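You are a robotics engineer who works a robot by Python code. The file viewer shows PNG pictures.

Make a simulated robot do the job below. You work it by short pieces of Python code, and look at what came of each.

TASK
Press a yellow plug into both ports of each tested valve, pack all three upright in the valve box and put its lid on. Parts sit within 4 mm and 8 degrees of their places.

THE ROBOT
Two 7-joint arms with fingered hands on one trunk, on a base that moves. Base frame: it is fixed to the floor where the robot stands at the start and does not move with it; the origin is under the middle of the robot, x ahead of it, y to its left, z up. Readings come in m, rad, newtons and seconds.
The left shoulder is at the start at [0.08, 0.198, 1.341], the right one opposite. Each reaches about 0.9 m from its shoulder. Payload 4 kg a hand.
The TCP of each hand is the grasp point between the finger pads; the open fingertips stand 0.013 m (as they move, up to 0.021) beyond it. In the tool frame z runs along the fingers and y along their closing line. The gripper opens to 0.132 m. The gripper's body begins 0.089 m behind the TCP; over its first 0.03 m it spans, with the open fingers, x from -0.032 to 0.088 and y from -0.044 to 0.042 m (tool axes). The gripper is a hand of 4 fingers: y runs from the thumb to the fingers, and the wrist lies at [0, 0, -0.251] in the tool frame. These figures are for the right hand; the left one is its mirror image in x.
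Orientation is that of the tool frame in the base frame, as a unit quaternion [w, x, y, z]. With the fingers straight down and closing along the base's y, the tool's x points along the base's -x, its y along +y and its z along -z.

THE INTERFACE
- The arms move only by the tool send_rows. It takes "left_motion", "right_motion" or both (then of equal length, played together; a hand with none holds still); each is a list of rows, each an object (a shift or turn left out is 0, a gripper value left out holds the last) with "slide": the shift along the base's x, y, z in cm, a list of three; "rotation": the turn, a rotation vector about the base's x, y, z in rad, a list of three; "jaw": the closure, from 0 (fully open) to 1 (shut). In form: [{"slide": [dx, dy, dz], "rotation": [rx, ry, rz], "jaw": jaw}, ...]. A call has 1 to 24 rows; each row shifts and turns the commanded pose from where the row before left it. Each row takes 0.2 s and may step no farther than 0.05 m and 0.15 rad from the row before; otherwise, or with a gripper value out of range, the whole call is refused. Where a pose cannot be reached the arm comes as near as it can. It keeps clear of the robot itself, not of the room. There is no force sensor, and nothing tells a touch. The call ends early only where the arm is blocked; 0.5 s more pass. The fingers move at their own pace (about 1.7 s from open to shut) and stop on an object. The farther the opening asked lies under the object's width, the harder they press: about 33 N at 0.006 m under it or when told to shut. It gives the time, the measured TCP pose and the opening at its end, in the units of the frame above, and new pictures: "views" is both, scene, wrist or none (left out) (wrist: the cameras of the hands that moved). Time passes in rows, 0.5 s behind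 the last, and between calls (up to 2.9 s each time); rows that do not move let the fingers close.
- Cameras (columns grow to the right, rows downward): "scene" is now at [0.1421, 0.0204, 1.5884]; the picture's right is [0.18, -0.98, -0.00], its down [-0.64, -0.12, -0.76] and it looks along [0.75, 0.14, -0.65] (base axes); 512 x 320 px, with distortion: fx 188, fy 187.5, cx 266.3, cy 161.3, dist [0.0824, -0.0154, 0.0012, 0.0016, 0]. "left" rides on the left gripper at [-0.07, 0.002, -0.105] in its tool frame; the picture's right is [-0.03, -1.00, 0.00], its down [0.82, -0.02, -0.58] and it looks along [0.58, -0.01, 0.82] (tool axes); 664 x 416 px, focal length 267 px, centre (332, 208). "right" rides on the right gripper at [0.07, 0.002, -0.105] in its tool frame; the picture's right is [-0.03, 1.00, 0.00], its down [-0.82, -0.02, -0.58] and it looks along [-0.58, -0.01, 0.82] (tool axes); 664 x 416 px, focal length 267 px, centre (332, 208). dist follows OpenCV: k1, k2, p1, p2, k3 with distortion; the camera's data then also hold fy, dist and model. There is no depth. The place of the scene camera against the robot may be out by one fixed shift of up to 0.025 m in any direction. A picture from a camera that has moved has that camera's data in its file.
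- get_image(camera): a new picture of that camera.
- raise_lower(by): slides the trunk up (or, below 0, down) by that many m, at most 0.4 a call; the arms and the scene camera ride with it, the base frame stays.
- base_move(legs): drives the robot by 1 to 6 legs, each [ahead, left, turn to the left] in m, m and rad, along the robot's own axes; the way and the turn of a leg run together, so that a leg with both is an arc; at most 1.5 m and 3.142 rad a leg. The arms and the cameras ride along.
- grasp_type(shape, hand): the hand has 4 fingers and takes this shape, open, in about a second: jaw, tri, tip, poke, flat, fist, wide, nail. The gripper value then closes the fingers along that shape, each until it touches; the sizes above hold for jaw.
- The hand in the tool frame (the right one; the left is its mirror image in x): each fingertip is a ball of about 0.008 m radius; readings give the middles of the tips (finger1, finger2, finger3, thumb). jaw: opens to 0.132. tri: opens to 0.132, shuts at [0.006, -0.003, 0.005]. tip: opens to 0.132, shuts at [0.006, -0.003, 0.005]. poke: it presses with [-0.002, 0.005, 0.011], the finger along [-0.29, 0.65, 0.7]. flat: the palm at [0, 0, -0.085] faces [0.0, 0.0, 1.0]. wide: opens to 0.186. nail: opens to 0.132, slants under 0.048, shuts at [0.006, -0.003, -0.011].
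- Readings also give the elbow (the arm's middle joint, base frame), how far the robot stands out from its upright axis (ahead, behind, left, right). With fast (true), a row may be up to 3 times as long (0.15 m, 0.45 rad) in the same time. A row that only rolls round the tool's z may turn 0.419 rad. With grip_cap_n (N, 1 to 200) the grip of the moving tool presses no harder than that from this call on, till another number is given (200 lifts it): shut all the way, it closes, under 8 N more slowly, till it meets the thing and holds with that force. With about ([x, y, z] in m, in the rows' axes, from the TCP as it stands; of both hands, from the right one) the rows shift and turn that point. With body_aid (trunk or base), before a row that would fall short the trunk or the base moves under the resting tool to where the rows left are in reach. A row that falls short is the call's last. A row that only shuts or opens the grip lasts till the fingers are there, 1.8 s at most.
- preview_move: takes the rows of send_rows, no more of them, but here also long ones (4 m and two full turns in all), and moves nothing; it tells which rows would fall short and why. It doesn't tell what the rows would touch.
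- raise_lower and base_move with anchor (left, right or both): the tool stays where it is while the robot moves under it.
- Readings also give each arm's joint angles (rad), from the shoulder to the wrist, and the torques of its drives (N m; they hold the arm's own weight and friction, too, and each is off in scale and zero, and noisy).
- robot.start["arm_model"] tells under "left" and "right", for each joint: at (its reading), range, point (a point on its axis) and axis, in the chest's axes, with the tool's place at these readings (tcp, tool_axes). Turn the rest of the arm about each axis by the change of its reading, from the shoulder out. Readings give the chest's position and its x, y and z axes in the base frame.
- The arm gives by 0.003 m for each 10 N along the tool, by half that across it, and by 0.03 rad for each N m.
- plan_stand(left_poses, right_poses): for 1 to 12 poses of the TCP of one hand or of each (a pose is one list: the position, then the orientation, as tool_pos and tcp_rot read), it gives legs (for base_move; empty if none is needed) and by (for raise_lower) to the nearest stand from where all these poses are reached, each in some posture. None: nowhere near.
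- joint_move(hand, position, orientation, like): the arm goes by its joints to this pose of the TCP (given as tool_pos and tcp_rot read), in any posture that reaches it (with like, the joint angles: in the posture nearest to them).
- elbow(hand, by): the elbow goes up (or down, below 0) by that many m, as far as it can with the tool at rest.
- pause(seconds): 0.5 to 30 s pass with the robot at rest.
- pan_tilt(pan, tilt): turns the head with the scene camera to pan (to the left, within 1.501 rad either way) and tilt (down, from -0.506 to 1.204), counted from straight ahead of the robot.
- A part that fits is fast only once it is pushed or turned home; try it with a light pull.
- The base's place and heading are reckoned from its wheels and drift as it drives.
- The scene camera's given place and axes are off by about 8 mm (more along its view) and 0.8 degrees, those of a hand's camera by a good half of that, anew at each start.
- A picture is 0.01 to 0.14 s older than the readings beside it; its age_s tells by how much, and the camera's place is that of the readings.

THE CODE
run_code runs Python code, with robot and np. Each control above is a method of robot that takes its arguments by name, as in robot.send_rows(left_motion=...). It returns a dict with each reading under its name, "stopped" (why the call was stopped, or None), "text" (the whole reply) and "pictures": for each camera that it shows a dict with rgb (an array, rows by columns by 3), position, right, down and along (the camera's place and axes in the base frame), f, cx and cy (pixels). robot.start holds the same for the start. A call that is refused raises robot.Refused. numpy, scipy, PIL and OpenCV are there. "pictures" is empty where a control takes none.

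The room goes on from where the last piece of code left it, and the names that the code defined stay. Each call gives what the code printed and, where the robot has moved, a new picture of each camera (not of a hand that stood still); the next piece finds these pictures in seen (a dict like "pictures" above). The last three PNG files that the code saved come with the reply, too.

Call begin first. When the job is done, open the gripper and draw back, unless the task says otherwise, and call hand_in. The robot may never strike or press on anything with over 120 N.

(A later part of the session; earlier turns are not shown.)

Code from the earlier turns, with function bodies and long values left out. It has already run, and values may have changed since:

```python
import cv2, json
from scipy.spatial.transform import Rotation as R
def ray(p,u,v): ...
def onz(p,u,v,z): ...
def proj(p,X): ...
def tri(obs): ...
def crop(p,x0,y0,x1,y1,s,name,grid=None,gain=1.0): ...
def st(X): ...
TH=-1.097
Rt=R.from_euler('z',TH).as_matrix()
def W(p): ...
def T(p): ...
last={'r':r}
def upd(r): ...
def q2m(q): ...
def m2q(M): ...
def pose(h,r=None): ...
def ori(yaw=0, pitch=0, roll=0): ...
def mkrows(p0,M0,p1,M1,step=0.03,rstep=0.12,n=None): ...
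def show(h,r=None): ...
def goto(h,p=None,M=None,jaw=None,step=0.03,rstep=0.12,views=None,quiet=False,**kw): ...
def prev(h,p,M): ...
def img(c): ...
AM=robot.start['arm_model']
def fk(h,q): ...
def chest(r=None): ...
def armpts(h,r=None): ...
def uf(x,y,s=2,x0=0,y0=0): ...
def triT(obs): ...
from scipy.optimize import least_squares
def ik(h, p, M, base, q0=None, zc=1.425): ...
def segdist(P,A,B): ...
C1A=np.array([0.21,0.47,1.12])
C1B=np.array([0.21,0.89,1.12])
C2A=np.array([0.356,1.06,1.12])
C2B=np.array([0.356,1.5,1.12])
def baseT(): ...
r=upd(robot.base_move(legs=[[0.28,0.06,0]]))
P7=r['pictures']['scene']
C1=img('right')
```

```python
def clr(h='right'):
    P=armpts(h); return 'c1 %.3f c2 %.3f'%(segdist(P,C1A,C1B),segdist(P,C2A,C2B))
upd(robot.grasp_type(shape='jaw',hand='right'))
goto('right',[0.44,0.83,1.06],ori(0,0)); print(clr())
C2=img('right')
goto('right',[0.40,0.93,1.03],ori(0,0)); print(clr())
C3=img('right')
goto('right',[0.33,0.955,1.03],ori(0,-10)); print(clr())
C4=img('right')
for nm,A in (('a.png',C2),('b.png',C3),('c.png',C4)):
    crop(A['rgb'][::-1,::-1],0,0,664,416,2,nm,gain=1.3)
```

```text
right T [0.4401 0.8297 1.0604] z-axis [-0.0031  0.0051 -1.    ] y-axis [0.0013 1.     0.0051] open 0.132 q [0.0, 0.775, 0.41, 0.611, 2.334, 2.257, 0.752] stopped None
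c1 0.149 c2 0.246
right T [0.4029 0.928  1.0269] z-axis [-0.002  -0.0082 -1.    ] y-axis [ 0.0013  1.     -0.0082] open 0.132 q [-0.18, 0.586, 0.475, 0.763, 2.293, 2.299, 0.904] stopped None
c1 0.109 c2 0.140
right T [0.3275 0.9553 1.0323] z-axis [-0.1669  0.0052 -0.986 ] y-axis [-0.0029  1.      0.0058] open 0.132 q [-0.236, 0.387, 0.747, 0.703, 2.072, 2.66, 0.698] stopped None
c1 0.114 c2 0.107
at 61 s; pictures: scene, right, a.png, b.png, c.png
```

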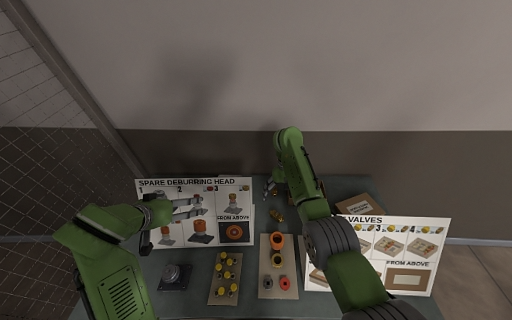

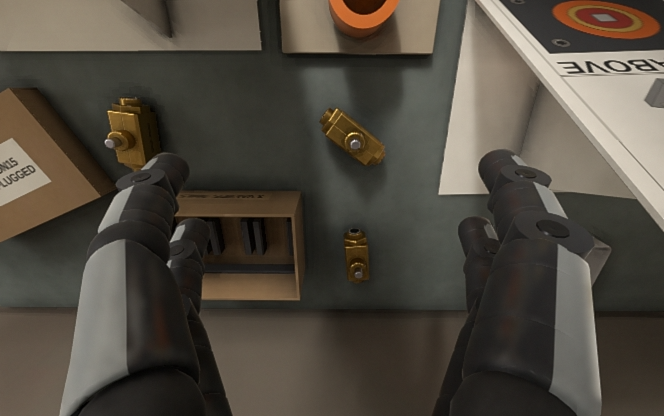

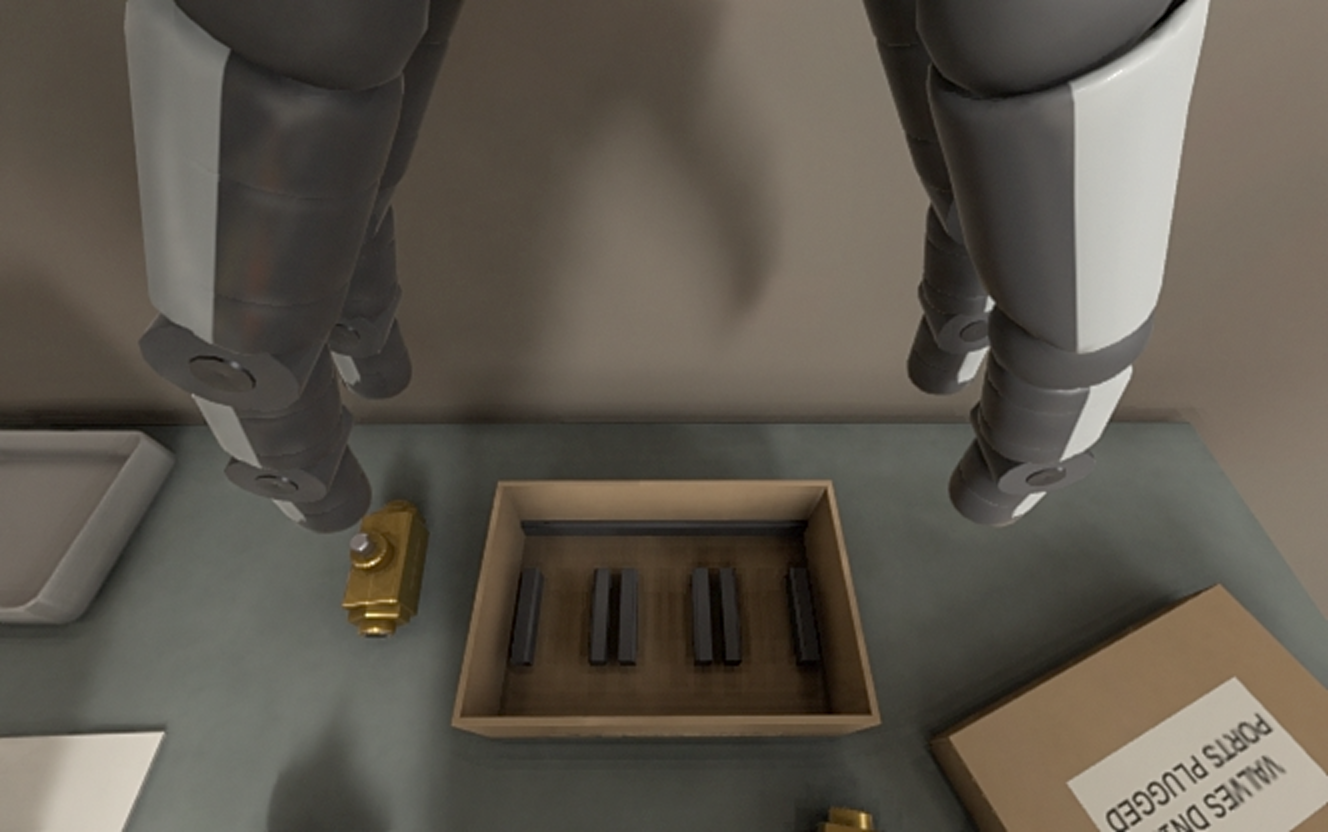

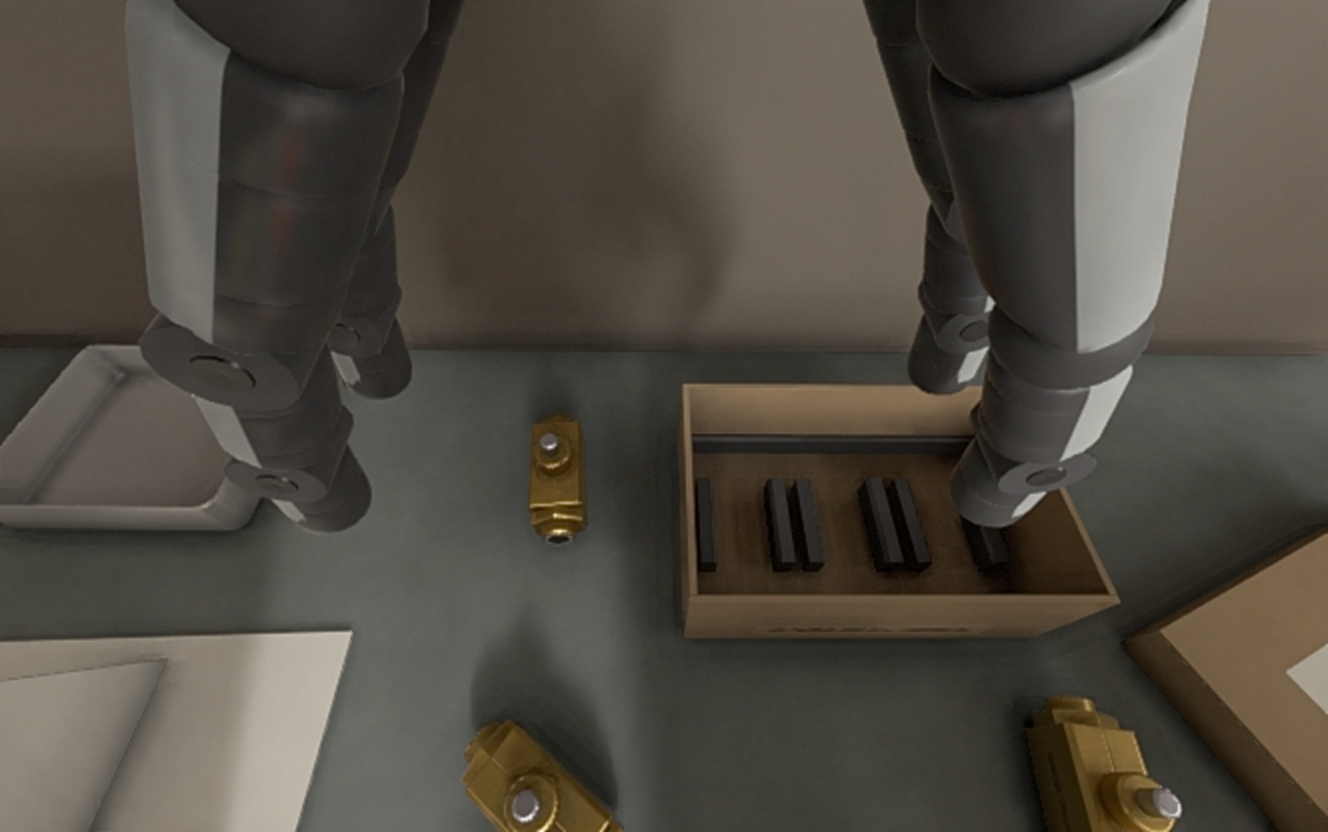

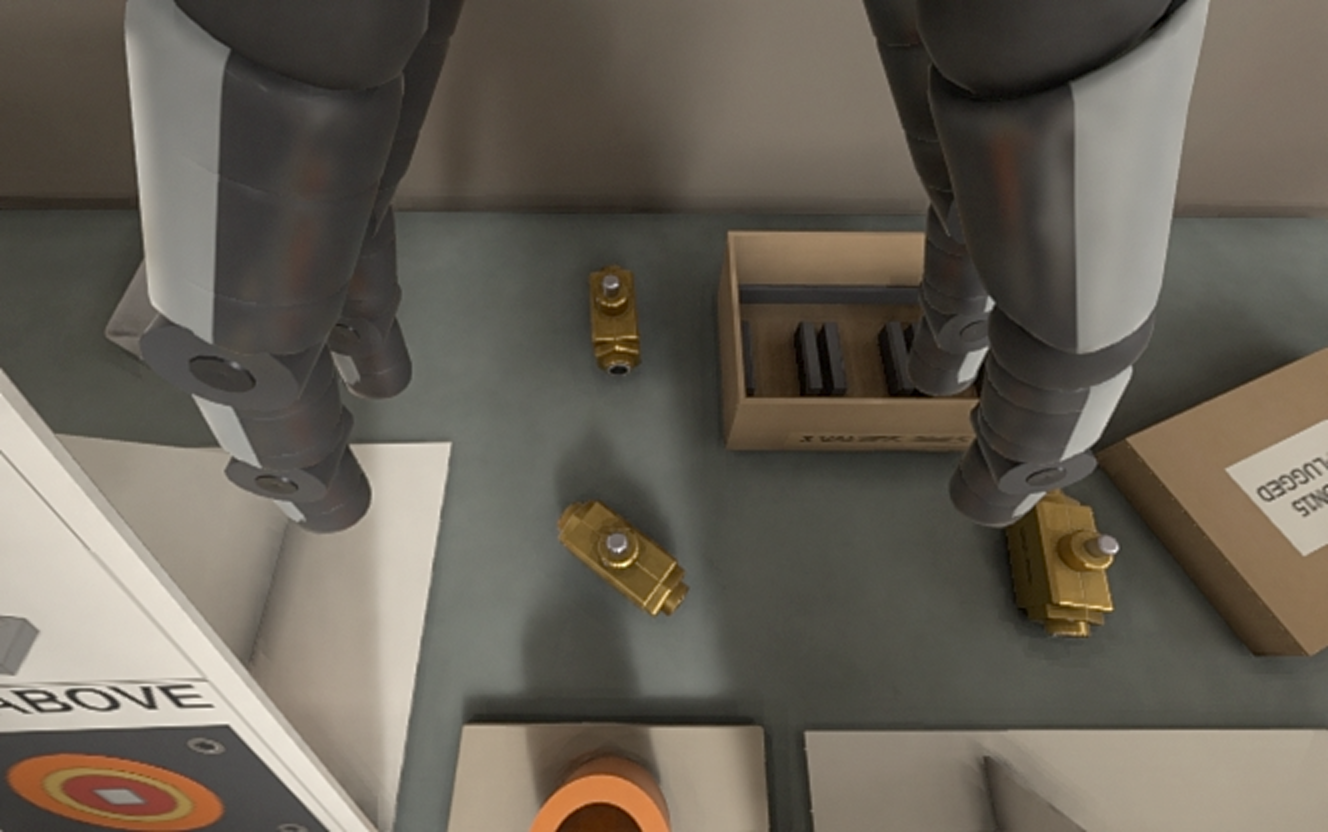

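```python
Cs=(C1,C2,C3,C4)
def TT(name,pts,cs=None):
    cs=cs or Cs
    X,e=triT([(B,*uf(*p)) for B,p in zip(cs,pts) if p is not None]); print(name,X,e); return X
bx=[TT('box far-left',[(636,498),(497,481),(683,384),(728,232)]),
TT('box far-right',[(864,499),(832,481),None,None]),
TT('box near-left',[(634,654),(452,726),(689,596),(740,399)]),
TT('box near-right',[(895,654),(880,725),(1119,602),None])]
TT('box nl bottom',[(635,666),None,(684,638),(726,449)])
TT('v3 stem',[(546,541),(361,544),(548,441),(610,284)])
TT('v2 stem',[(537,776),None,(525,805),(617,542)])
TT('v1 stem',[(899,775),None,(1165,801),(1107,545)])
TT('lid c1',[(939,667),(948,738),(1160,631),(1126,439)])
TT('lid c2',[(1126,569),(1219,586),None,None])
TT('lid c1 bottom',[(926,668),(931,742),(1123,643),(1096,455)])
TT('card2 base',[(422,663),(165,731),(352,631),(451,442)])
for n,pp in dict(r1=[(649,560),(530,570),(703,481)],r2=[(703,558),(601,570),(777,480)],r3=[(723,558),(629,570),(802,480)],r4=[(772,557),(700,569),(875,480)],r5=[(792,557),(728,569),(901,480)]).items(): TT(n,pp)
for n,pp in dict(r1=[(653,618),(521,660),(707,561)],r2=[(704,617),(597,658),(786,561)],r3=[(724,617),(628,658),(814,561)],r4=[(776,616),(703,658),(893,561)],r5=[(796,616),(733,658),(922,561)]).items(): TT(n,pp)
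crop(C2['rgb'][::-1,::-1],160,220,460,380,4,'a.png',gain=1.8)
crop(C4['rgb'][::-1,::-1],260,120,600,330,4,'b.png',gain=1.3)
```

```text
box far-left [0.505  0.9145 0.9152] [1.6 2.2 0.5 2.9]
box far-right [0.4976 0.7436 0.9234] [0.8 0.8]
box near-left [0.395  0.9165 0.9156] [1.1 0.4 0.7 2.2]
box near-right [0.3908 0.7426 0.9126] [0.7 0.5 1.1]
box nl bottom [0.3926 0.9171 0.856 ] [2.4 0.4 2.3]
v3 stem [0.4774 0.9832 0.9037] [1.5 1.4 0.7 2.6]
v2 stem [0.3287 0.9766 0.9029] [1.4 0.5 1.9]
v1 stem [0.3232 0.7528 0.9029] [0.9 1.2 2. ]
lid c1 [0.386  0.6985 0.8765] [0.6 2.5 0.4 2.5]
lid c2 [0.4535 0.5273 0.873 ] [1.3 1.3]
lid c1 bottom [0.3867 0.6958 0.85  ] [0.4 1.8 0.9 2.8]
card2 base [0.4006 1.08   0.8551] [1.1 2.2 0.4 2.3]
r1 [0.4716 0.9047 0.8711] [3.4 2.8 1.7]
r2 [0.47   0.8635 0.8747] [1.1 1.9 1.2]
r3 [0.4708 0.8481 0.8718] [1.3 1.8 0.6]
r4 [0.4699 0.8085 0.8726] [0.9 1.9 1. ]
r5 [0.4704 0.7924 0.8703] [1.4 1.8 0.7]
r1 [0.4273 0.9042 0.8668] [1.6 1.4 0.4]
r2 [0.4264 0.8647 0.8689] [1.5 1.8 1.1]
r3 [0.4268 0.8491 0.8656] [1.6 1.6 0.6]
r4 [0.4252 0.81   0.8692] [0.7 1.5 1. ]
r5 [0.4251 0.7945 0.8681] [0.7 1.4 0.8]
at 61 s; pictures: a.png, b.png
```

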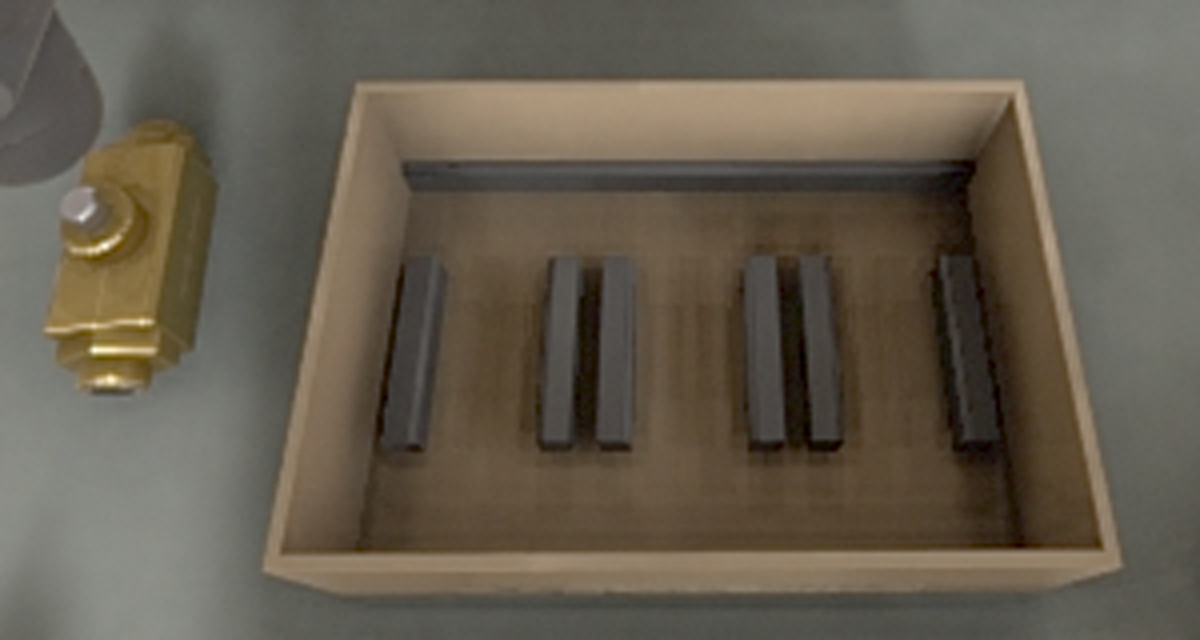

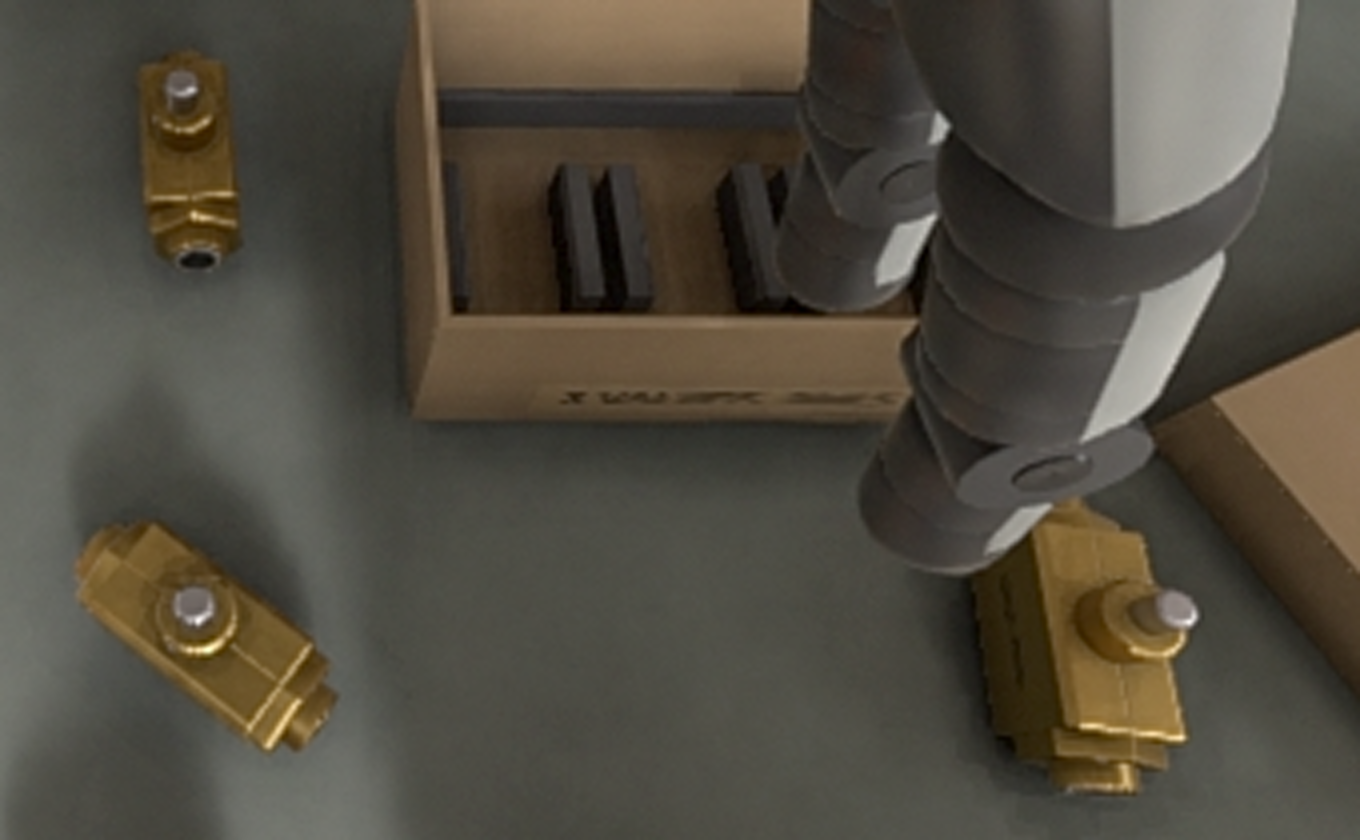

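```python
goto('right',[0.30,0.95,1.18],ori(0,10)); print(clr())
goto('right',[0.22,0.90,1.22],ori(0,30)); print(clr())
r=upd(robot.base_move(legs=[[-0.2,0.02,0]])); print(r['stopped'],baseT())
def jaw(h,v,n=1,**kw):
    r=upd(robot.send_rows(**{h+'_motion':[{'jaw':float(v)}]+[{}]*(n-1)},**kw)); return r
FS={}
for shp in ('jaw','tri','tip','nail'):
    upd(robot.grasp_type(shape=shp,hand='left'))
    ims=[]
    for v in (0,0.5,0.7,0.8,0.9,1.0):
        r=jaw('left',v); p=img('left'); FS[shp,v]=(r,p)
        print(shp,v,r['left_opening'],np.array(r['left_fingertips']).round(4).tolist())
    jaw('left',0)
row=[np.hstack([FS[s,v][1]['rgb'][::-1,::-1][60:340,130:530] for v in (0.5,0.8,1.0)]) for s in ('jaw','tri','tip','nail')]
crop(np.vstack(row),0,0,1200,1120,1,'a.png',gain=1.6)
```

```text
right T [0.2989 0.9484 1.1795] z-axis [ 0.1688  0.0029 -0.9857] y-axis [-0.0019  1.      0.0026] open 0.132 q [-0.283, -0.108, 1.583, 0.705, 1.941, 2.704, 0.667] stopped None
c1 0.123 c2 0.139
right T [0.217  0.8997 1.2189] z-axis [ 0.5031 -0.0065 -0.8642] y-axis [ 0.0075  1.     -0.0032] open 0.132 q [-0.281, -0.702, 1.585, 1.627, 1.878, 2.653, 0.639] stopped None
c1 0.101 c2 0.234
None [-0.4325  1.0509 -0.4011]
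jaw 0 0.132 [[-0.0177, 0.0742, 0.0055], [0.0184, 0.0747, 0.0052], [0.0173, -0.0734, 0.0048], [-0.0178, -0.0745, 0.0049]]
jaw 0.5 0.0657 [[-0.0181, 0.0408, 0.0053], [0.018, 0.0407, 0.0051], [0.018, -0.0405, 0.0052], [-0.0179, -0.041, 0.0057]]
jaw 0.7 0.0402 [[-0.0182, 0.0278, 0.0054], [0.0181, 0.028, 0.006], [0.0177, -0.028, 0.0052], [-0.0177, -0.0276, 0.0054]]
jaw 0.8 0.0269 [[-0.0179, 0.0211, 0.005], [0.0181, 0.0207, 0.0052], [0.0179, -0.0204, 0.0051], [-0.0176, -0.0205, 0.0056]]
jaw 0.9 0.0118 [[-0.018, 0.0096, 0.0039], [0.0187, 0.0111, 0.0039], [0.0177, -0.0111, 0.0035], [-0.0184, -0.0123, 0.003]]
jaw 1.0 0.0 [[-0.0181, 0.0042, 0.0038], [0.0176, 0.0049, 0.0051], [0.0182, -0.0045, 0.0047], [-0.0181, -0.0054, 0.0037]]
tri 0 0.1302 [[-0.0182, 0.073, 0.0057], [0.0183, 0.073, 0.0049], [0.0183, -0.0741, 0.0044], [-0.0185, -0.0733, 0.0051]]
tri 0.5 0.0654 [[-0.0174, 0.0394, 0.0052], [0.0177, 0.0402, 0.0048], [0.0186, -0.0411, 0.0056], [-0.0179, -0.0409, 0.0049]]
tri 0.7 0.039 [[-0.0177, 0.0279, 0.0047], [0.0177, 0.0269, 0.0052], [0.0173, -0.0272, 0.0045], [-0.018, -0.0277, 0.0055]]
tri 0.8 0.0275 [[-0.018, 0.02, 0.0048], [0.0177, 0.0207, 0.0057], [0.0183, -0.0197, 0.005], [-0.0181, -0.0213, 0.0045]]
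tri 0.9 0.0112 [[-0.0179, 0.0118, 0.0047], [0.0183, 0.0115, 0.0049], [0.0178, -0.0122, 0.0038], [-0.0183, -0.0135, 0.0056]]
tri 1.0 0.0001 [[-0.0177, 0.0054, 0.0054], [0.0181, 0.0046, 0.0043], [0.0177, -0.0042, 0.0039], [-0.0176, -0.0046, 0.0052]]
tip 0 0.1309 [[-0.0177, 0.0739, 0.0053], [0.0183, 0.0725, 0.0053], [0.0182, -0.0739, 0.0051], [-0.0177, -0.0748, 0.0054]]
tip 0.5 0.0664 [[-0.0187, 0.0414, 0.0052], [0.0176, 0.0412, 0.0052], [0.0171, -0.04, 0.0054], [-0.0181, -0.042, 0.0045]]
tip 0.7 0.0396 [[-0.018, 0.0275, 0.0048], [0.018, 0.0269, 0.0049], [0.0187, -0.0273, 0.0048], [-0.0183, -0.026, 0.0059]]
tip 0.8 0.0247 [[-0.0187, 0.0196, 0.0052], [0.0176, 0.02, 0.0055], [0.0178, -0.0202, 0.0051], [-0.0182, -0.0209, 0.0052]]
tip 0.9 0.0101 [[-0.0184, 0.0134, 0.0045], [0.0181, 0.0137, 0.0057], [0.0182, -0.0126, 0.0058], [-0.0185, -0.0137, 0.0058]]
tip 1.0 0.0 [[-0.0181, 0.0059, 0.0052], [0.018, 0.0048, 0.0057], [0.0183, -0.0052, 0.0057], [-0.0185, -0.0056, 0.0053]]
nail 0 0.1308 [[-0.0176, 0.0737, 0.0044], [0.0179, 0.074, 0.0044], [0.0181, -0.0739, 0.0056], [-0.0178, -0.0735, 0.0056]]
nail 0.5 0.0666 [[-0.0184, 0.0349, 0.0019], [0.0177, 0.0345, 0.0015], [0.0179, -0.0352, 0.0005], [-0.0174, -0.0376, 0.0022]]
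nail 0.7 0.0371 [[-0.0182, 0.0271, -0.0107], [0.0181, 0.0269, -0.0107], [0.0183, -0.0269, -0.0101], [-0.0181, -0.027, -0.0112]]
nail 0.8 0.0227 [[-0.0182, 0.0198, -0.0107], [0.0179, 0.0208, -0.011], [0.0176, -0.0195, -0.0108], [-0.018, -0.021, -0.0108]]
nail 0.9 0.0116 [[-0.0182, 0.014, -0.0108], [0.0183, 0.0151, -0.0111], [0.0178, -0.0133, -0.0117], [-0.0176, -0.0134, -0.0119]]
nail 1.0 0.0003 [[-0.0175, 0.0052, -0.0119], [0.0184, 0.0059, -0.0123], [0.0188, -0.0064, -0.0125], [-0.018, -0.0064, -0.0105]]
at 106 s; pictures: scene, right, left, a.png
```

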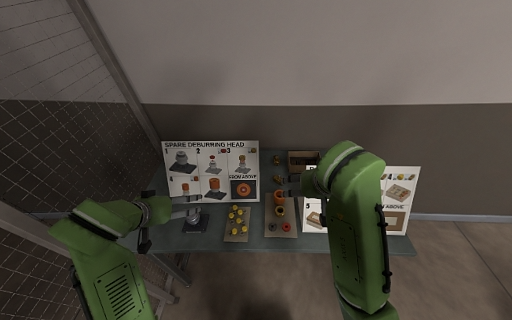

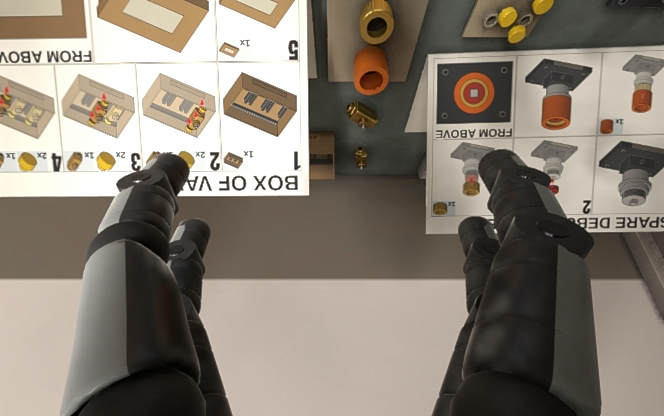

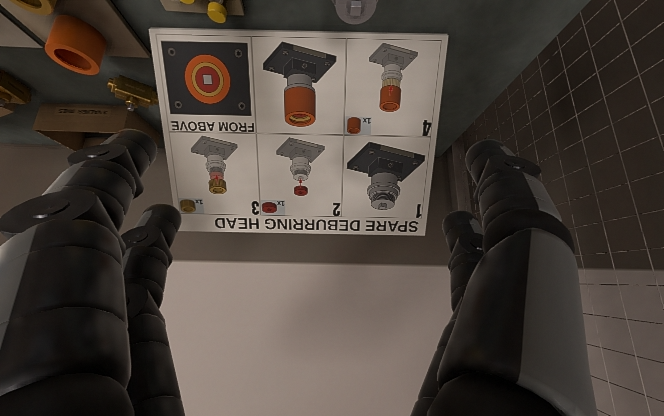

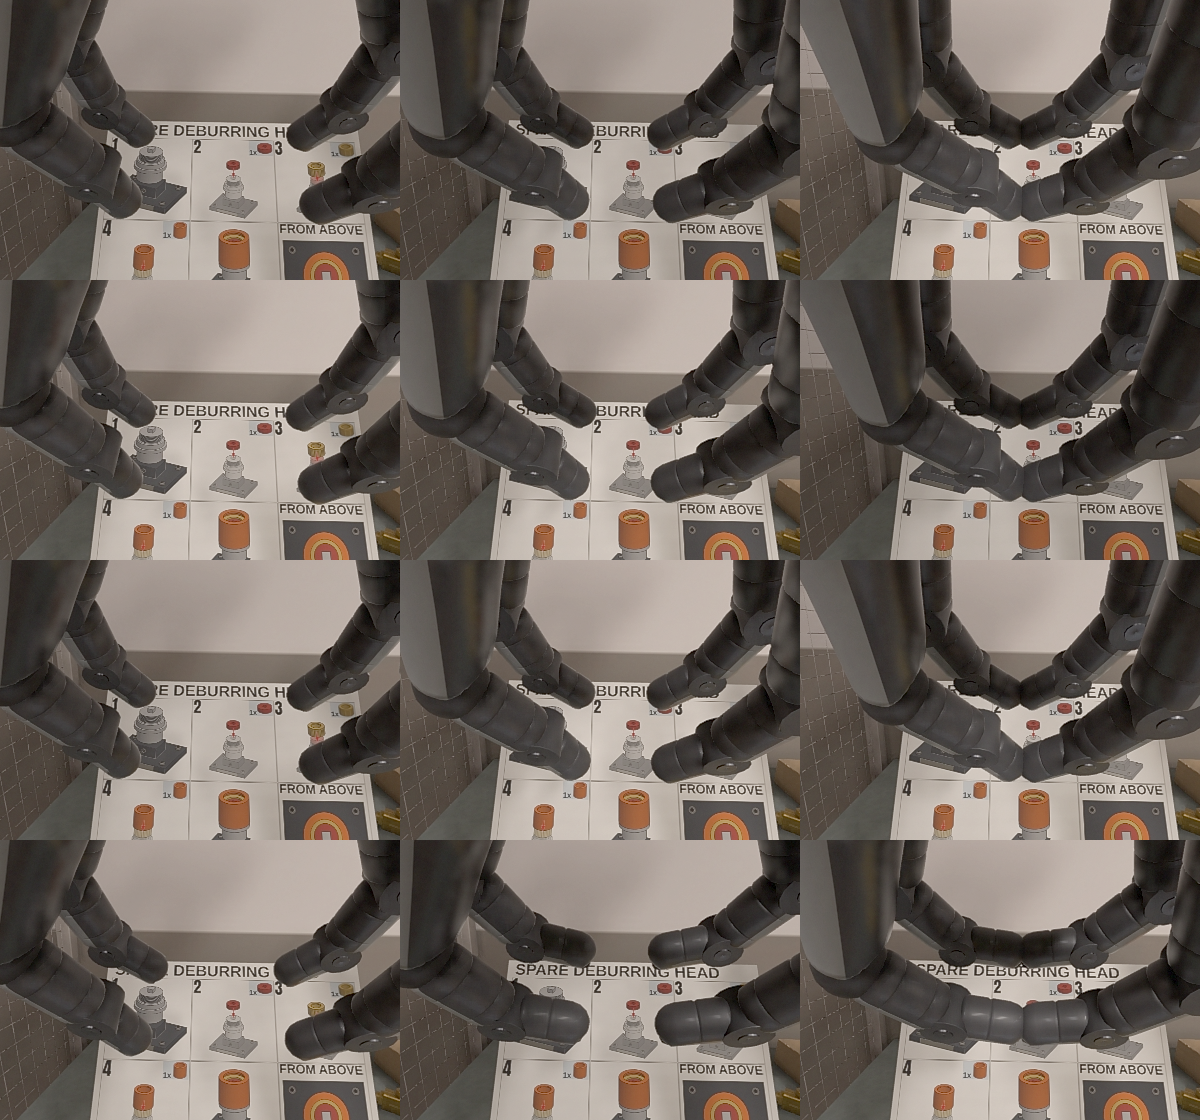

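```python
upd(robot.grasp_type(shape='jaw',hand='left'))
def snap(h):
    r=upd(robot.get_image(camera=h)) if False else robot.get_image(camera=h)
    return r['pictures'][h]
r=robot.get_image(camera='left'); print([k for k in r.keys()])
for i in range(3):
    r=upd(robot.pause(seconds=0.5)); print(r['left_tool_pos'],r['left_tcp_rot'],r['left_joint angles'],r['chest position'],r['left_joint torques'])
def camtool(p,h,r=None):
    pp,M=pose(h,r)
    return M.T@(np.array(p['position'])-pp), M.T@np.array([p['right'],p['down'],p['along']]).T
print(camtool(img('left'),'left')); print(camtool(img('right'),'right'))
CL=[]
for p,o in [([0.05,1.20,1.05],(180,20,0)),([0.07,1.17,0.98],(180,0,0)),([0.07,1.16,0.97],(140,0,0)),([0.08,1.15,0.97],(100,0,0)),([0.07,1.17,0.98],(160,-15,-15)),([0.06,1.17,0.97],(220,0,0)),([0.07,1.17,0.98],(255,0,0)),([0.07,1.15,0.98],(200,10,15)),([0.06,1.17,0.96],(180,25,0)),([0.10,1.17,0.97],(180,-12,0))]:
    t=prev('left',p,ori(*o))
    if not t.startswith('every'): print('skip',p,o,t[:150]); continue
    goto('left',p,ori(*o)); CL.append(img('left'))
crop(np.vstack([np.hstack([c['rgb'][::2,::2] for c in (CL+CL)[i:i+4]]) for i in (0,4,8)]),0,0,1328,624,1,'a.png',gain=1.3)
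```

```text
['stopped', 'text', 'taken', 'pictures']
[1.1836, 0.5902, 1.1543] [0.179, 0.802, -0.493, 0.288] [0.363, -0.625, 0.97, 2.107, 2.574, 2.238, 0.541] [0.7397, 0.8601, 1.418] [0.57, 5.65, 8.07, 3.5, 0.02, -0.07, 0.0]
[1.1836, 0.5902, 1.1543] [0.179, 0.802, -0.493, 0.288] [0.363, -0.625, 0.97, 2.107, 2.574, 2.238, 0.541] [0.7397, 0.8601, 1.418] [0.72, 5.63, 7.93, 3.39, 0.04, -0.12, 0.03]
[1.1836, 0.5902, 1.1543] [0.179, 0.802, -0.493, 0.288] [0.363, -0.625, 0.97, 2.107, 2.574, 2.238, 0.541] [0.7397, 0.8601, 1.418] [0.74, 5.67, 8.09, 3.41, 0.06, -0.1, -0.01]
(array([-0.07  ,  0.004 , -0.1054]), array([[-0.0266,  0.8165,  0.5767],
       [-0.9996, -0.0204, -0.0172],
       [-0.0023, -0.577 ,  0.8168]]))
(array([ 0.071 ,  0.0019, -0.1076]), array([[-0.0251, -0.815 , -0.5789],
       [ 0.9997, -0.0207, -0.014 ],
       [-0.0006, -0.579 ,  0.8153]]))
left T [0.0487 1.1981 1.0502] z-axis [ 0.3417  0.0037 -0.9398] y-axis [ 0.0021 -1.     -0.0032] open 0.1322 q [-0.152, -0.429, 0.946, 1.67, 2.218, 2.334, 0.843] stopped None
left T [0.0699 1.1706 0.979 ] z-axis [-0.0065  0.003  -1.    ] y-axis [ 0.0014 -1.     -0.003 ] open 0.1322 q [-0.176, -0.103, 0.871, 1.157, 2.154, 2.503, 0.771] stopped None
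left T [0.0694 1.1609 0.97  ] z-axis [ 0.0051 -0.0051 -1.    ] y-axis [-0.6414 -0.7672  0.0006] open 0.1322 q [-0.199, -0.133, 0.927, 1.086, 2.239, 2.391, 0.176] stopped None
left T [0.0801 1.1505 0.9705] z-axis [-0.0102 -0.0005 -0.9999] y-axis [-0.9854 -0.1701  0.0101] open 0.1322 q [-0.216, -0.099, 0.991, 0.941, 2.283, 2.332, -0.464] stopped None
left T [0.0704 1.1682 0.9794] z-axis [-0.2576 -0.2478 -0.9339] y-axis [-0.3265 -0.8874  0.3255] open 0.1322 q [-0.026, 0.105, 0.85, 0.822, 2.269, 2.716, 0.159] stopped None
left T [0.0601 1.1687 0.972 ] z-axis [-0.0016  0.0012 -1.    ] y-axis [ 0.6414 -0.7672 -0.002 ] open 0.1322 q [-0.182, -0.044, 0.651, 1.353, 2.107, 2.564, 1.422] stopped None
left T [0.0715 1.1712 0.978 ] z-axis [-0.0019  0.0007 -1.    ] y-axis [ 0.965  -0.2624 -0.002 ] open 0.1322 q [-0.173, 0.045, 0.545, 1.4, 2.042, 2.642, 1.958] stopped None
left T [0.0666 1.1492 0.9812] z-axis [ 0.176   0.2528 -0.9514] y-axis [ 0.3338 -0.9245 -0.1839] open 0.1322 q [-0.405, -0.087, 0.674, 1.372, 1.899, 2.409, 1.279] stopped None
left T [0.0604 1.1716 0.9598] z-axis [ 0.4211  0.0046 -0.907 ] y-axis [ 0.0061 -1.     -0.0022] open 0.1322 q [-0.241, -0.319, 0.513, 1.754, 2.449, 1.847, 1.223] stopped None
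left T [0.1011 1.1683 0.9692] z-axis [-0.2082  0.0007 -0.9781] y-axis [ 0.0029 -1.     -0.0014] open 0.1322 q [-0.147, 0.265, 0.646, 0.867, 2.096, 2.621, 0.66] stopped None
at 125 s; pictures: scene, left, a.png
```

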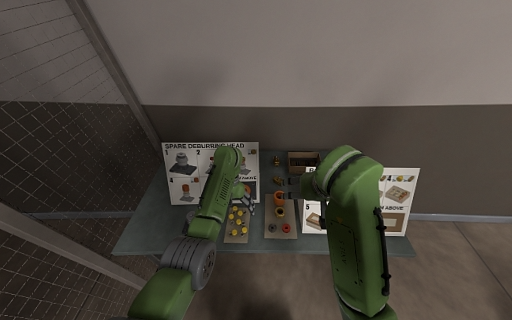

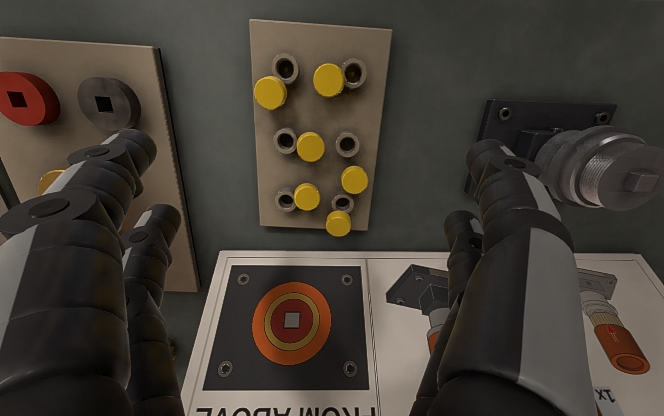

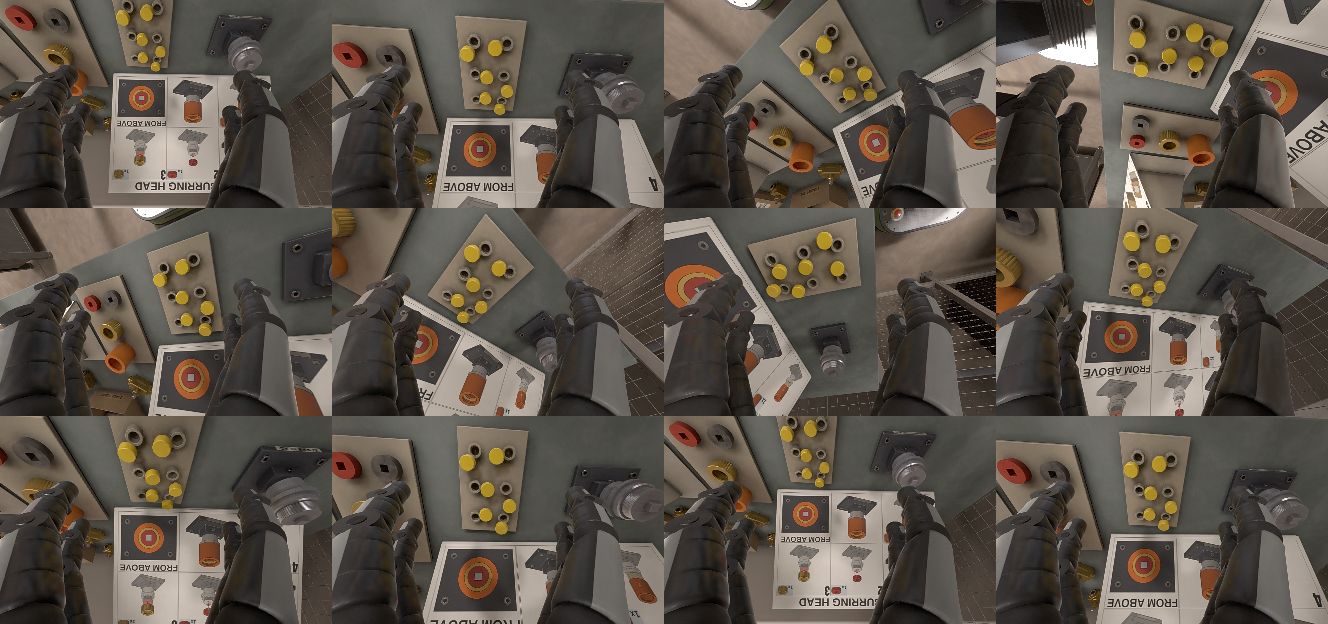

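```python
goto('left',[0.04,1.25,1.06],ori(180,20))
goto('left',[-0.02,1.42,1.10],ori(180,30))
goto('right',[0.03,1.0,1.10],ori(0,20))
CR=[]
for p,o in [([0.05,1.10,1.05],(0,20,0)),([0.07,1.13,0.98],(0,0,0)),([0.07,1.13,0.98],(40,0,0)),([0.08,1.14,0.98],(80,0,0)),([0.07,1.13,0.985],(20,-15,15)),([0.06,1.15,0.98],(-40,0,0)),([0.07,1.15,0.985],(-75,0,0)),([0.07,1.15,0.99],(-20,10,-15)),([0.06,1.14,0.97],(0,25,0)),([0.10,1.14,0.98],(0,-12,0))]:
    t=prev('right',p,ori(*o))
    if not t.startswith('every'): print('skip',p,o,t[:150]); continue
    goto('right',p,ori(*o),quiet=True); CR.append(img('right')); print(clr(),camtool(CR[-1],'right')[0],last['r']['stopped'])
crop(np.vstack([np.hstack([c['rgb'][::2,::2] for c in (CR+CR)[i:i+4]]) for i in (0,4,8)]),0,0,1328,624,1,'a.png',gain=1.3)
```

```text
left T [0.0406 1.251  1.0617] z-axis [ 0.3465 -0.0025 -0.9381] y-axis [-0.0111 -0.9999 -0.0014] open 0.1322 q [0.017, -0.417, 0.871, 1.785, 2.227, 2.412, 0.635] stopped None
left T [-0.02    1.4229  1.0997] z-axis [ 0.4974 -0.0051 -0.8675] y-axis [ 0.0028 -1.      0.0074] open 0.1322 q [0.723, -0.518, 0.916, 1.899, 2.594, 2.388, 0.138] stopped None
right T [0.0316 0.9986 1.0987] z-axis [ 0.3464 -0.0013 -0.9381] y-axis [0.004  1.     0.0001] open 0.132 q [-0.468, -0.415, 1.122, 1.545, 1.993, 2.496, 0.97] stopped None
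c1 0.272 c2 0.315 [ 0.0688  0.0014 -0.1066] None
c1 0.278 c2 0.287 [ 0.0712  0.0016 -0.107 ] None
c1 0.279 c2 0.288 [ 0.0698  0.0022 -0.1062] None
c1 0.281 c2 0.277 [ 0.0689  0.0016 -0.1038] None
c1 0.216 c2 0.241 [ 0.0715  0.002  -0.1059] None
c1 0.303 c2 0.297 [ 0.0698  0.0023 -0.1055] None
c1 0.293 c2 0.285 [ 0.069   0.0019 -0.1042] None
c1 0.321 c2 0.306 [ 0.0716  0.0017 -0.1057] None
c1 0.320 c2 0.333 [ 0.0696  0.0024 -0.1054] None
c1 0.265 c2 0.223 [ 0.0691  0.0034 -0.1057] None
at 149 s; pictures: scene, right, left, a.png
```

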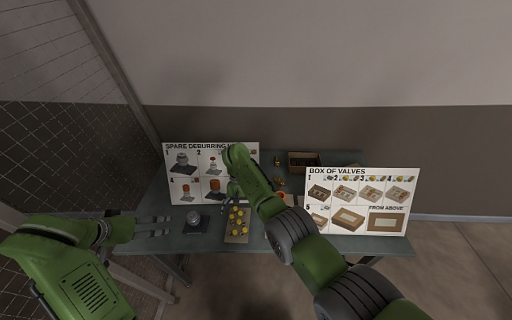

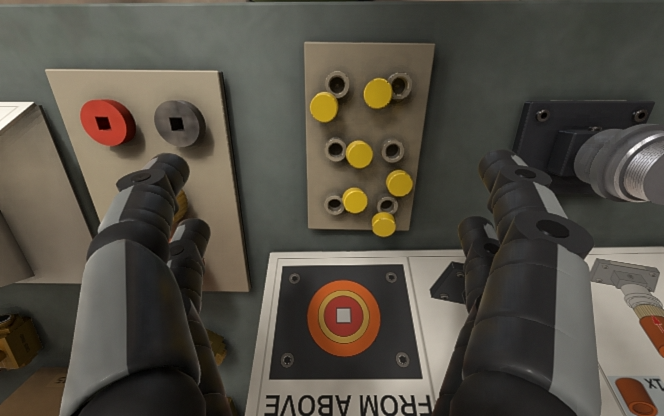

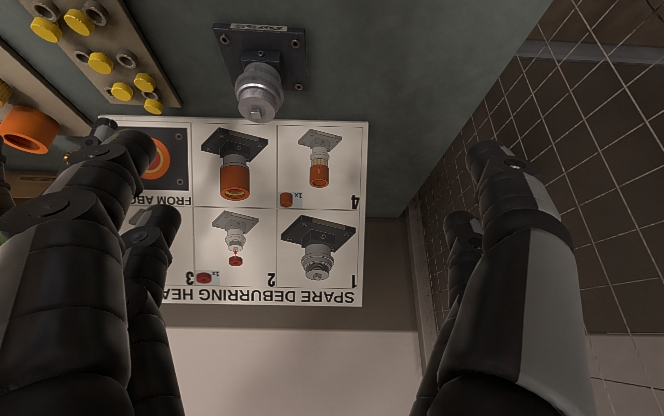

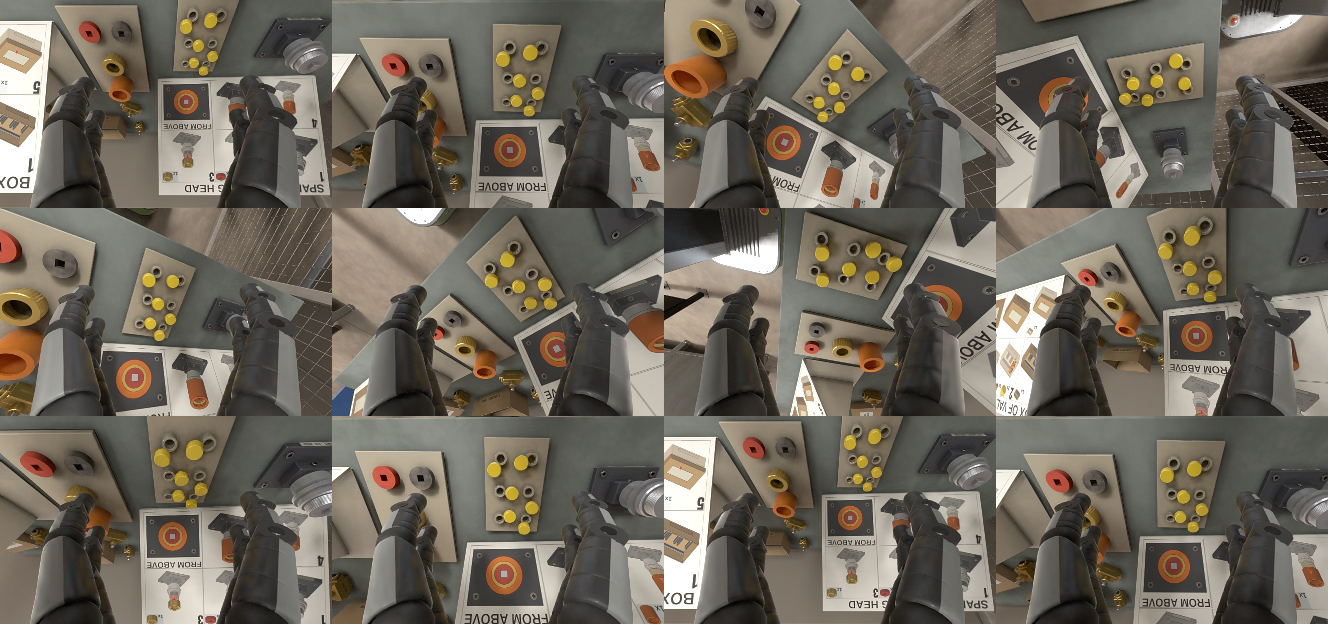

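```python
def ymask(p):
    hsv=cv2.cvtColor(p['rgb'],cv2.COLOR_RGB2HSV)
    return ((hsv[...,0]>=19)&(hsv[...,0]<=32)&(hsv[...,1]>150)&(hsv[...,2]>70)).astype(np.uint8)
def yblobs(p,amin=80):
    m=ymask(p); m=cv2.morphologyEx(m,cv2.MORPH_CLOSE,np.ones((3,3),np.uint8))
    n,l,s,c=cv2.connectedComponentsWithStats(m)
    return [(c[i],s[i]) for i in range(1,n) if s[i,4]>amin]
PL0={'n_l':[0.0489,1.1691],'n_r':[0.058,1.1269],'m_r':[0.0964,1.1557],'m_l':[0.1232,1.1918],'f_r':[0.1395,1.1523],'f_l':[0.1669,1.1794]}
views=[('left',c) for c in CL]+[('right',c) for c in CR]
obs=[]
for vi,(h,p) in enumerate(views):
    bl=yblobs(p)
    for j,(k,v) in enumerate(PL0.items()):
        u=proj(p,W(v+[0.871])); d=[np.linalg.norm(b[0]-u) for b in bl]; i=int(np.argmin(d))
        s=bl[i][1]
        if d[i]<16 and s[1]>0 and s[4]/(s[2]*s[3])>0.68: obs.append((vi,j,*bl[i][0]))
print(len(obs))
def camM(p): return np.array([p['right'],p['down'],p['along']]).T
def corr(p,c):
    M=camM(p); U,_,Vt=np.linalg.svd(M); M=U@Vt
    M2=M@R.from_rotvec(c[3:6]).as_matrix(); q=dict(p); q['position']=np.array(p['position'])+M@c[:3]
    q['right'],q['down'],q['along']=M2.T; return q
def res(x):
    cs={'left':x[:6],'right':x[6:12]}; X=x[12:].reshape(-1,3); cams=[corr(p,cs[h]) for h,p in views]
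    return np.concatenate([proj(cams[vi],X[j])-[u,v] for vi,j,u,v in obs])
x0=np.r_[np.zeros(12),np.array([W(v+[0.871]) for v in PL0.values()]).ravel()]
s=least_squares(res,x0,loss='soft_l1',f_scale=0.5,x_scale=0.001)
print(s.x[:6],s.x[6:12]); print(np.array([T(x) for x in s.x[12:].reshape(-1,3)]))
rr=res(s.x).reshape(-1,2); print(rr.std(0))
for vi in range(len(views)):
    m=[i for i,o in enumerate(obs) if o[0]==vi]; print(vi,len(m),rr[m].mean(0).round(2),rr[m].std(0).round(2))
```

```text
110
[ 0.0053  0.0019  0.0083  0.0024  0.0216 -0.0112] [-0.0041 -0.0013  0.0014  0.0138  0.0161 -0.0155]
[[0.0505 1.1744 0.8745]
 [0.0606 1.1336 0.8731]
 [0.0967 1.1621 0.874 ]
 [0.1217 1.1977 0.8732]
 [0.1374 1.1598 0.874 ]
 [0.1611 1.187  0.8734]]
[0.5812 0.4928]
0 6 [0.14 0.01] [0.09 0.12]
1 6 [-0.75 -0.85] [0.19 0.17]
2 6 [ 0.24 -0.19] [0.24 0.1 ]
code23:32: RuntimeWarning: Mean of empty slice.
  m=[i for i,o in enumerate(obs) if o[0]==vi]; print(vi,len(m),rr[m].mean(0).round(2),rr[m].std(0).round(2))
numpy/_core/_methods.py:136: RuntimeWarning: invalid value encountered in divide
  ret = um.true_divide(
numpy/_core/_methods.py:222: RuntimeWarning: Degrees of freedom <= 0 for slice
  ret = _var(a, axis=axis, dtype=dtype, out=out, ddof=ddof,
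numpy/_core/_methods.py:180: RuntimeWarning: invalid value encountered in divide
  arrmean = um.true_divide(arrmean, div, out=arrmean,
numpy/_core/_methods.py:211: RuntimeWarning: invalid value encountered in divide
  ret = um.true_divide(
3 0 [nan nan] [nan nan]
4 6 [0.25 0.19] [0.28 0.34]
5 6 [1.29 0.08] [0.32 0.15]
6 6 [-0.04  0.58] [0.22 0.11]
7 6 [-0.07 -0.03] [0.09 0.17]
8 6 [-0.9   0.53] [0.11 0.44]
9 6 [ 0.03 -0.25] [0.27 0.16]
10 6 [ 0.05 -0.07] [0.06 0.24]
11 6 [0.13 0.44] [0.09 0.16]
12 5 [-0.77  0.21] [0.1  0.42]
13 5 [ 0.33 -0.79] [0.36 0.44]
14 6 [ 0.03 -0.01] [0.26 0.22]
15 6 [ 0.76 -0.26] [0.12 0.32]
16 6 [-0.12  0.09] [0.15 0.35]
17 6 [0.07 0.51] [0.16 0.28]
18 4 [ 0.06 -1.  ] [0.12 0.21]
19 6 [-1.04  0.02] [0.24 0.02]
at 149 s; pictures: none, as the robot has not moved
```

```python
import scipy.sparse as sp, time
def fingermask(h):
    st_=np.stack([cv2.cvtColor(p['rgb'],cv2.COLOR_RGB2GRAY) for hh,p in views if hh==h]).astype(float)
    m=np.ones((416,664),np.uint8)*255
    if h=='left':
        cv2.fillPoly(m,[np.array([(0,195),(60,145),(130,122),(162,145),(150,200),(188,205),(170,300),(192,416),(0,416)])],0)
        cv2.fillPoly(m,[np.array([(460,140),(500,133),(552,160),(585,250),(605,416),(402,416),(440,300),(438,208),(470,203)])],0)
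    else:
        cv2.fillPoly(m,[np.array([(55,416),(80,240),(110,172),(165,147),(197,165),(185,212),(218,222),(208,310),(240,416)])],0)
        cv2.fillPoly(m,[np.array([(470,150),(505,143),(557,172),(600,235),(608,416),(425,416),(460,310),(452,218),(480,210)])],0)
    return m
sift=cv2.SIFT_create(contrastThreshold=0.02)
feat=[]
for h,p in views:
    g=cv2.cvtColor(p['rgb'],cv2.COLOR_RGB2GRAY); g=cv2.createCLAHE(2.0,(4,4)).apply(g)
    k,d=sift.detectAndCompute(g,fingermask(h))
    pts=np.array([x.pt for x in k])-0.25; sz=np.array([x.size for x in k]); ok=sz<12
    feat.append((pts[ok],d[ok]))
cs={'left':s.x[:6],'right':s.x[6:12]}
cams=[corr(p,cs[h]) for h,p in views]
def rays(p,pts):
    d=np.c_[(pts[:,0]-p['cx'])/p['f'],(pts[:,1]-p['cy'])/p['f'],np.ones(len(pts))]@camM(p).T
    return d/np.linalg.norm(d,axis=1)[:,None]
par={}
def find(a):
    while par.setdefault(a,a)!=a: a=par[a]
    return a
bf=cv2.BFMatcher()
for i in range(len(views)):
    for j in range(i+1,len(views)):
        mm=[m[0] for m in bf.knnMatch(feat[i][1],feat[j][1],k=2) if m[0].distance<0.7*m[1].distance]
        if not mm: continue
        a=np.array([m.queryIdx for m in mm]); b=np.array([m.trainIdx for m in mm])
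        d1=rays(cams[i],feat[i][0][a]); d2=rays(cams[j],feat[j][0][b]); t=cams[j]['position']-cams[i]['position']
        n=np.cross(d1,t); n/=np.linalg.norm(n,axis=1)[:,None]; e=np.abs((n*d2).sum(1))
        for aa,bb,ee in zip(a,b,e):
            if ee<0.02: par[find((i,tuple(feat[i][0][aa].round(2))))]=find((j,tuple(feat[j][0][bb].round(2))))
tr={}
for a in list(par): tr.setdefault(find(a),[]).append(a)
tracks=[];X0=[]
for t in tr.values():
    if len(t)<4 or len({v for v,_ in t})<len(t): continue
    X,e=tri([(cams[v],*pt) for v,pt in t])
    if max(e)<0.006 and np.linalg.norm(X-cams[t[0][0]]['position'])<0.6: tracks.append(t);X0.append(X)
print(len(tracks))
O=[(v,j,*pt) for j,t in enumerate(tracks) for v,pt in t]+[(v,len(tracks)+j,u,w) for v,j,u,w in obs]
X0=np.vstack([X0,s.x[12:].reshape(-1,3)]); O=np.array(O); vi=O[:,0].astype(int); pj=O[:,1].astype(int); nv=len(views)
print(np.bincount(vi))
Ms=np.array([camM(corr(p,np.zeros(6))) for h,p in views]); Ps=np.array([p['position'] for h,p in views]); hs=np.array([0 if h=='left' else 1 for h,p in views])
def res2(x):
    c=x[:12].reshape(2,6)[hs]+x[14:14+6*nv].reshape(nv,6); X=x[14+6*nv:].reshape(-1,3)
    M2=Ms@R.from_rotvec(c[:,3:]).as_matrix(); P2=Ps+np.einsum('nij,nj->ni',Ms,c[:,:3])
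    Y=np.einsum('nji,nj->ni',M2[vi],X[pj]-P2[vi]); f=(267.2*(1+x[12:14]))[hs[vi]]
    e=np.c_[Y[:,0]/Y[:,2]*f+332-O[:,2],Y[:,1]/Y[:,2]*f+208-O[:,3]]/0.35
    w=np.sqrt(1/np.sqrt(1+(e**2).sum(1)/2))
    e=e*w[:,None]
    return np.r_[e.ravel(),(x[14:14+6*nv].reshape(nv,6)/([0.0005]*3+[0.002]*3)).ravel(),(x[:12].reshape(2,6)/([0.005]*3+[0.012]*3)).ravel(),x[12:14]/0.003]
x0=np.r_[s.x[:12],0,0,np.zeros(6*nv),X0.ravel()]
t0=time.time(); s2=least_squares(res2,x0,x_scale=0.001,max_nfev=25); print(time.time()-t0)
print(s2.x[:6],s2.x[6:12],s2.x[12:14]); print('view noise',s2.x[14:14+6*nv].reshape(nv,6).std(0))
print(np.median(np.abs(res2(s2.x)[:2*len(O)]))*0.35)
cov=np.linalg.pinv(s2.jac.T@s2.jac); print(np.sqrt(np.diag(cov))[:14])
print(np.array([T(x) for x in s2.x[-18:].reshape(-1,3)]))
```

```text
150
[64 74 53 30 42 47 28 69 60 37 50 86 59 33 40 54 35 69 52 47]
15.841029405593872
[ 0.0078  0.0006  0.0059 -0.0069  0.0091  0.0002] [ 0.0003 -0.0034 -0.0016  0.0038 -0.0037 -0.0112] [0.0012 0.0024]
view noise [0.0004 0.0005 0.0006 0.0007 0.001  0.0008]
0.14552660827355698
[0.0003 0.0004 0.0008 0.0011 0.0016 0.0017 0.0003 0.0004 0.0009 0.0011
 0.0016 0.0017 0.0013 0.0015]
[[0.0504 1.1754 0.8742]
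 [0.06   1.1342 0.873 ]
 [0.0968 1.1623 0.8739]
 [0.1225 1.1978 0.8732]
 [0.1379 1.1594 0.874 ]
 [0.1622 1.1864 0.8736]]
at 149 s; pictures: none, as the robot has not moved
```

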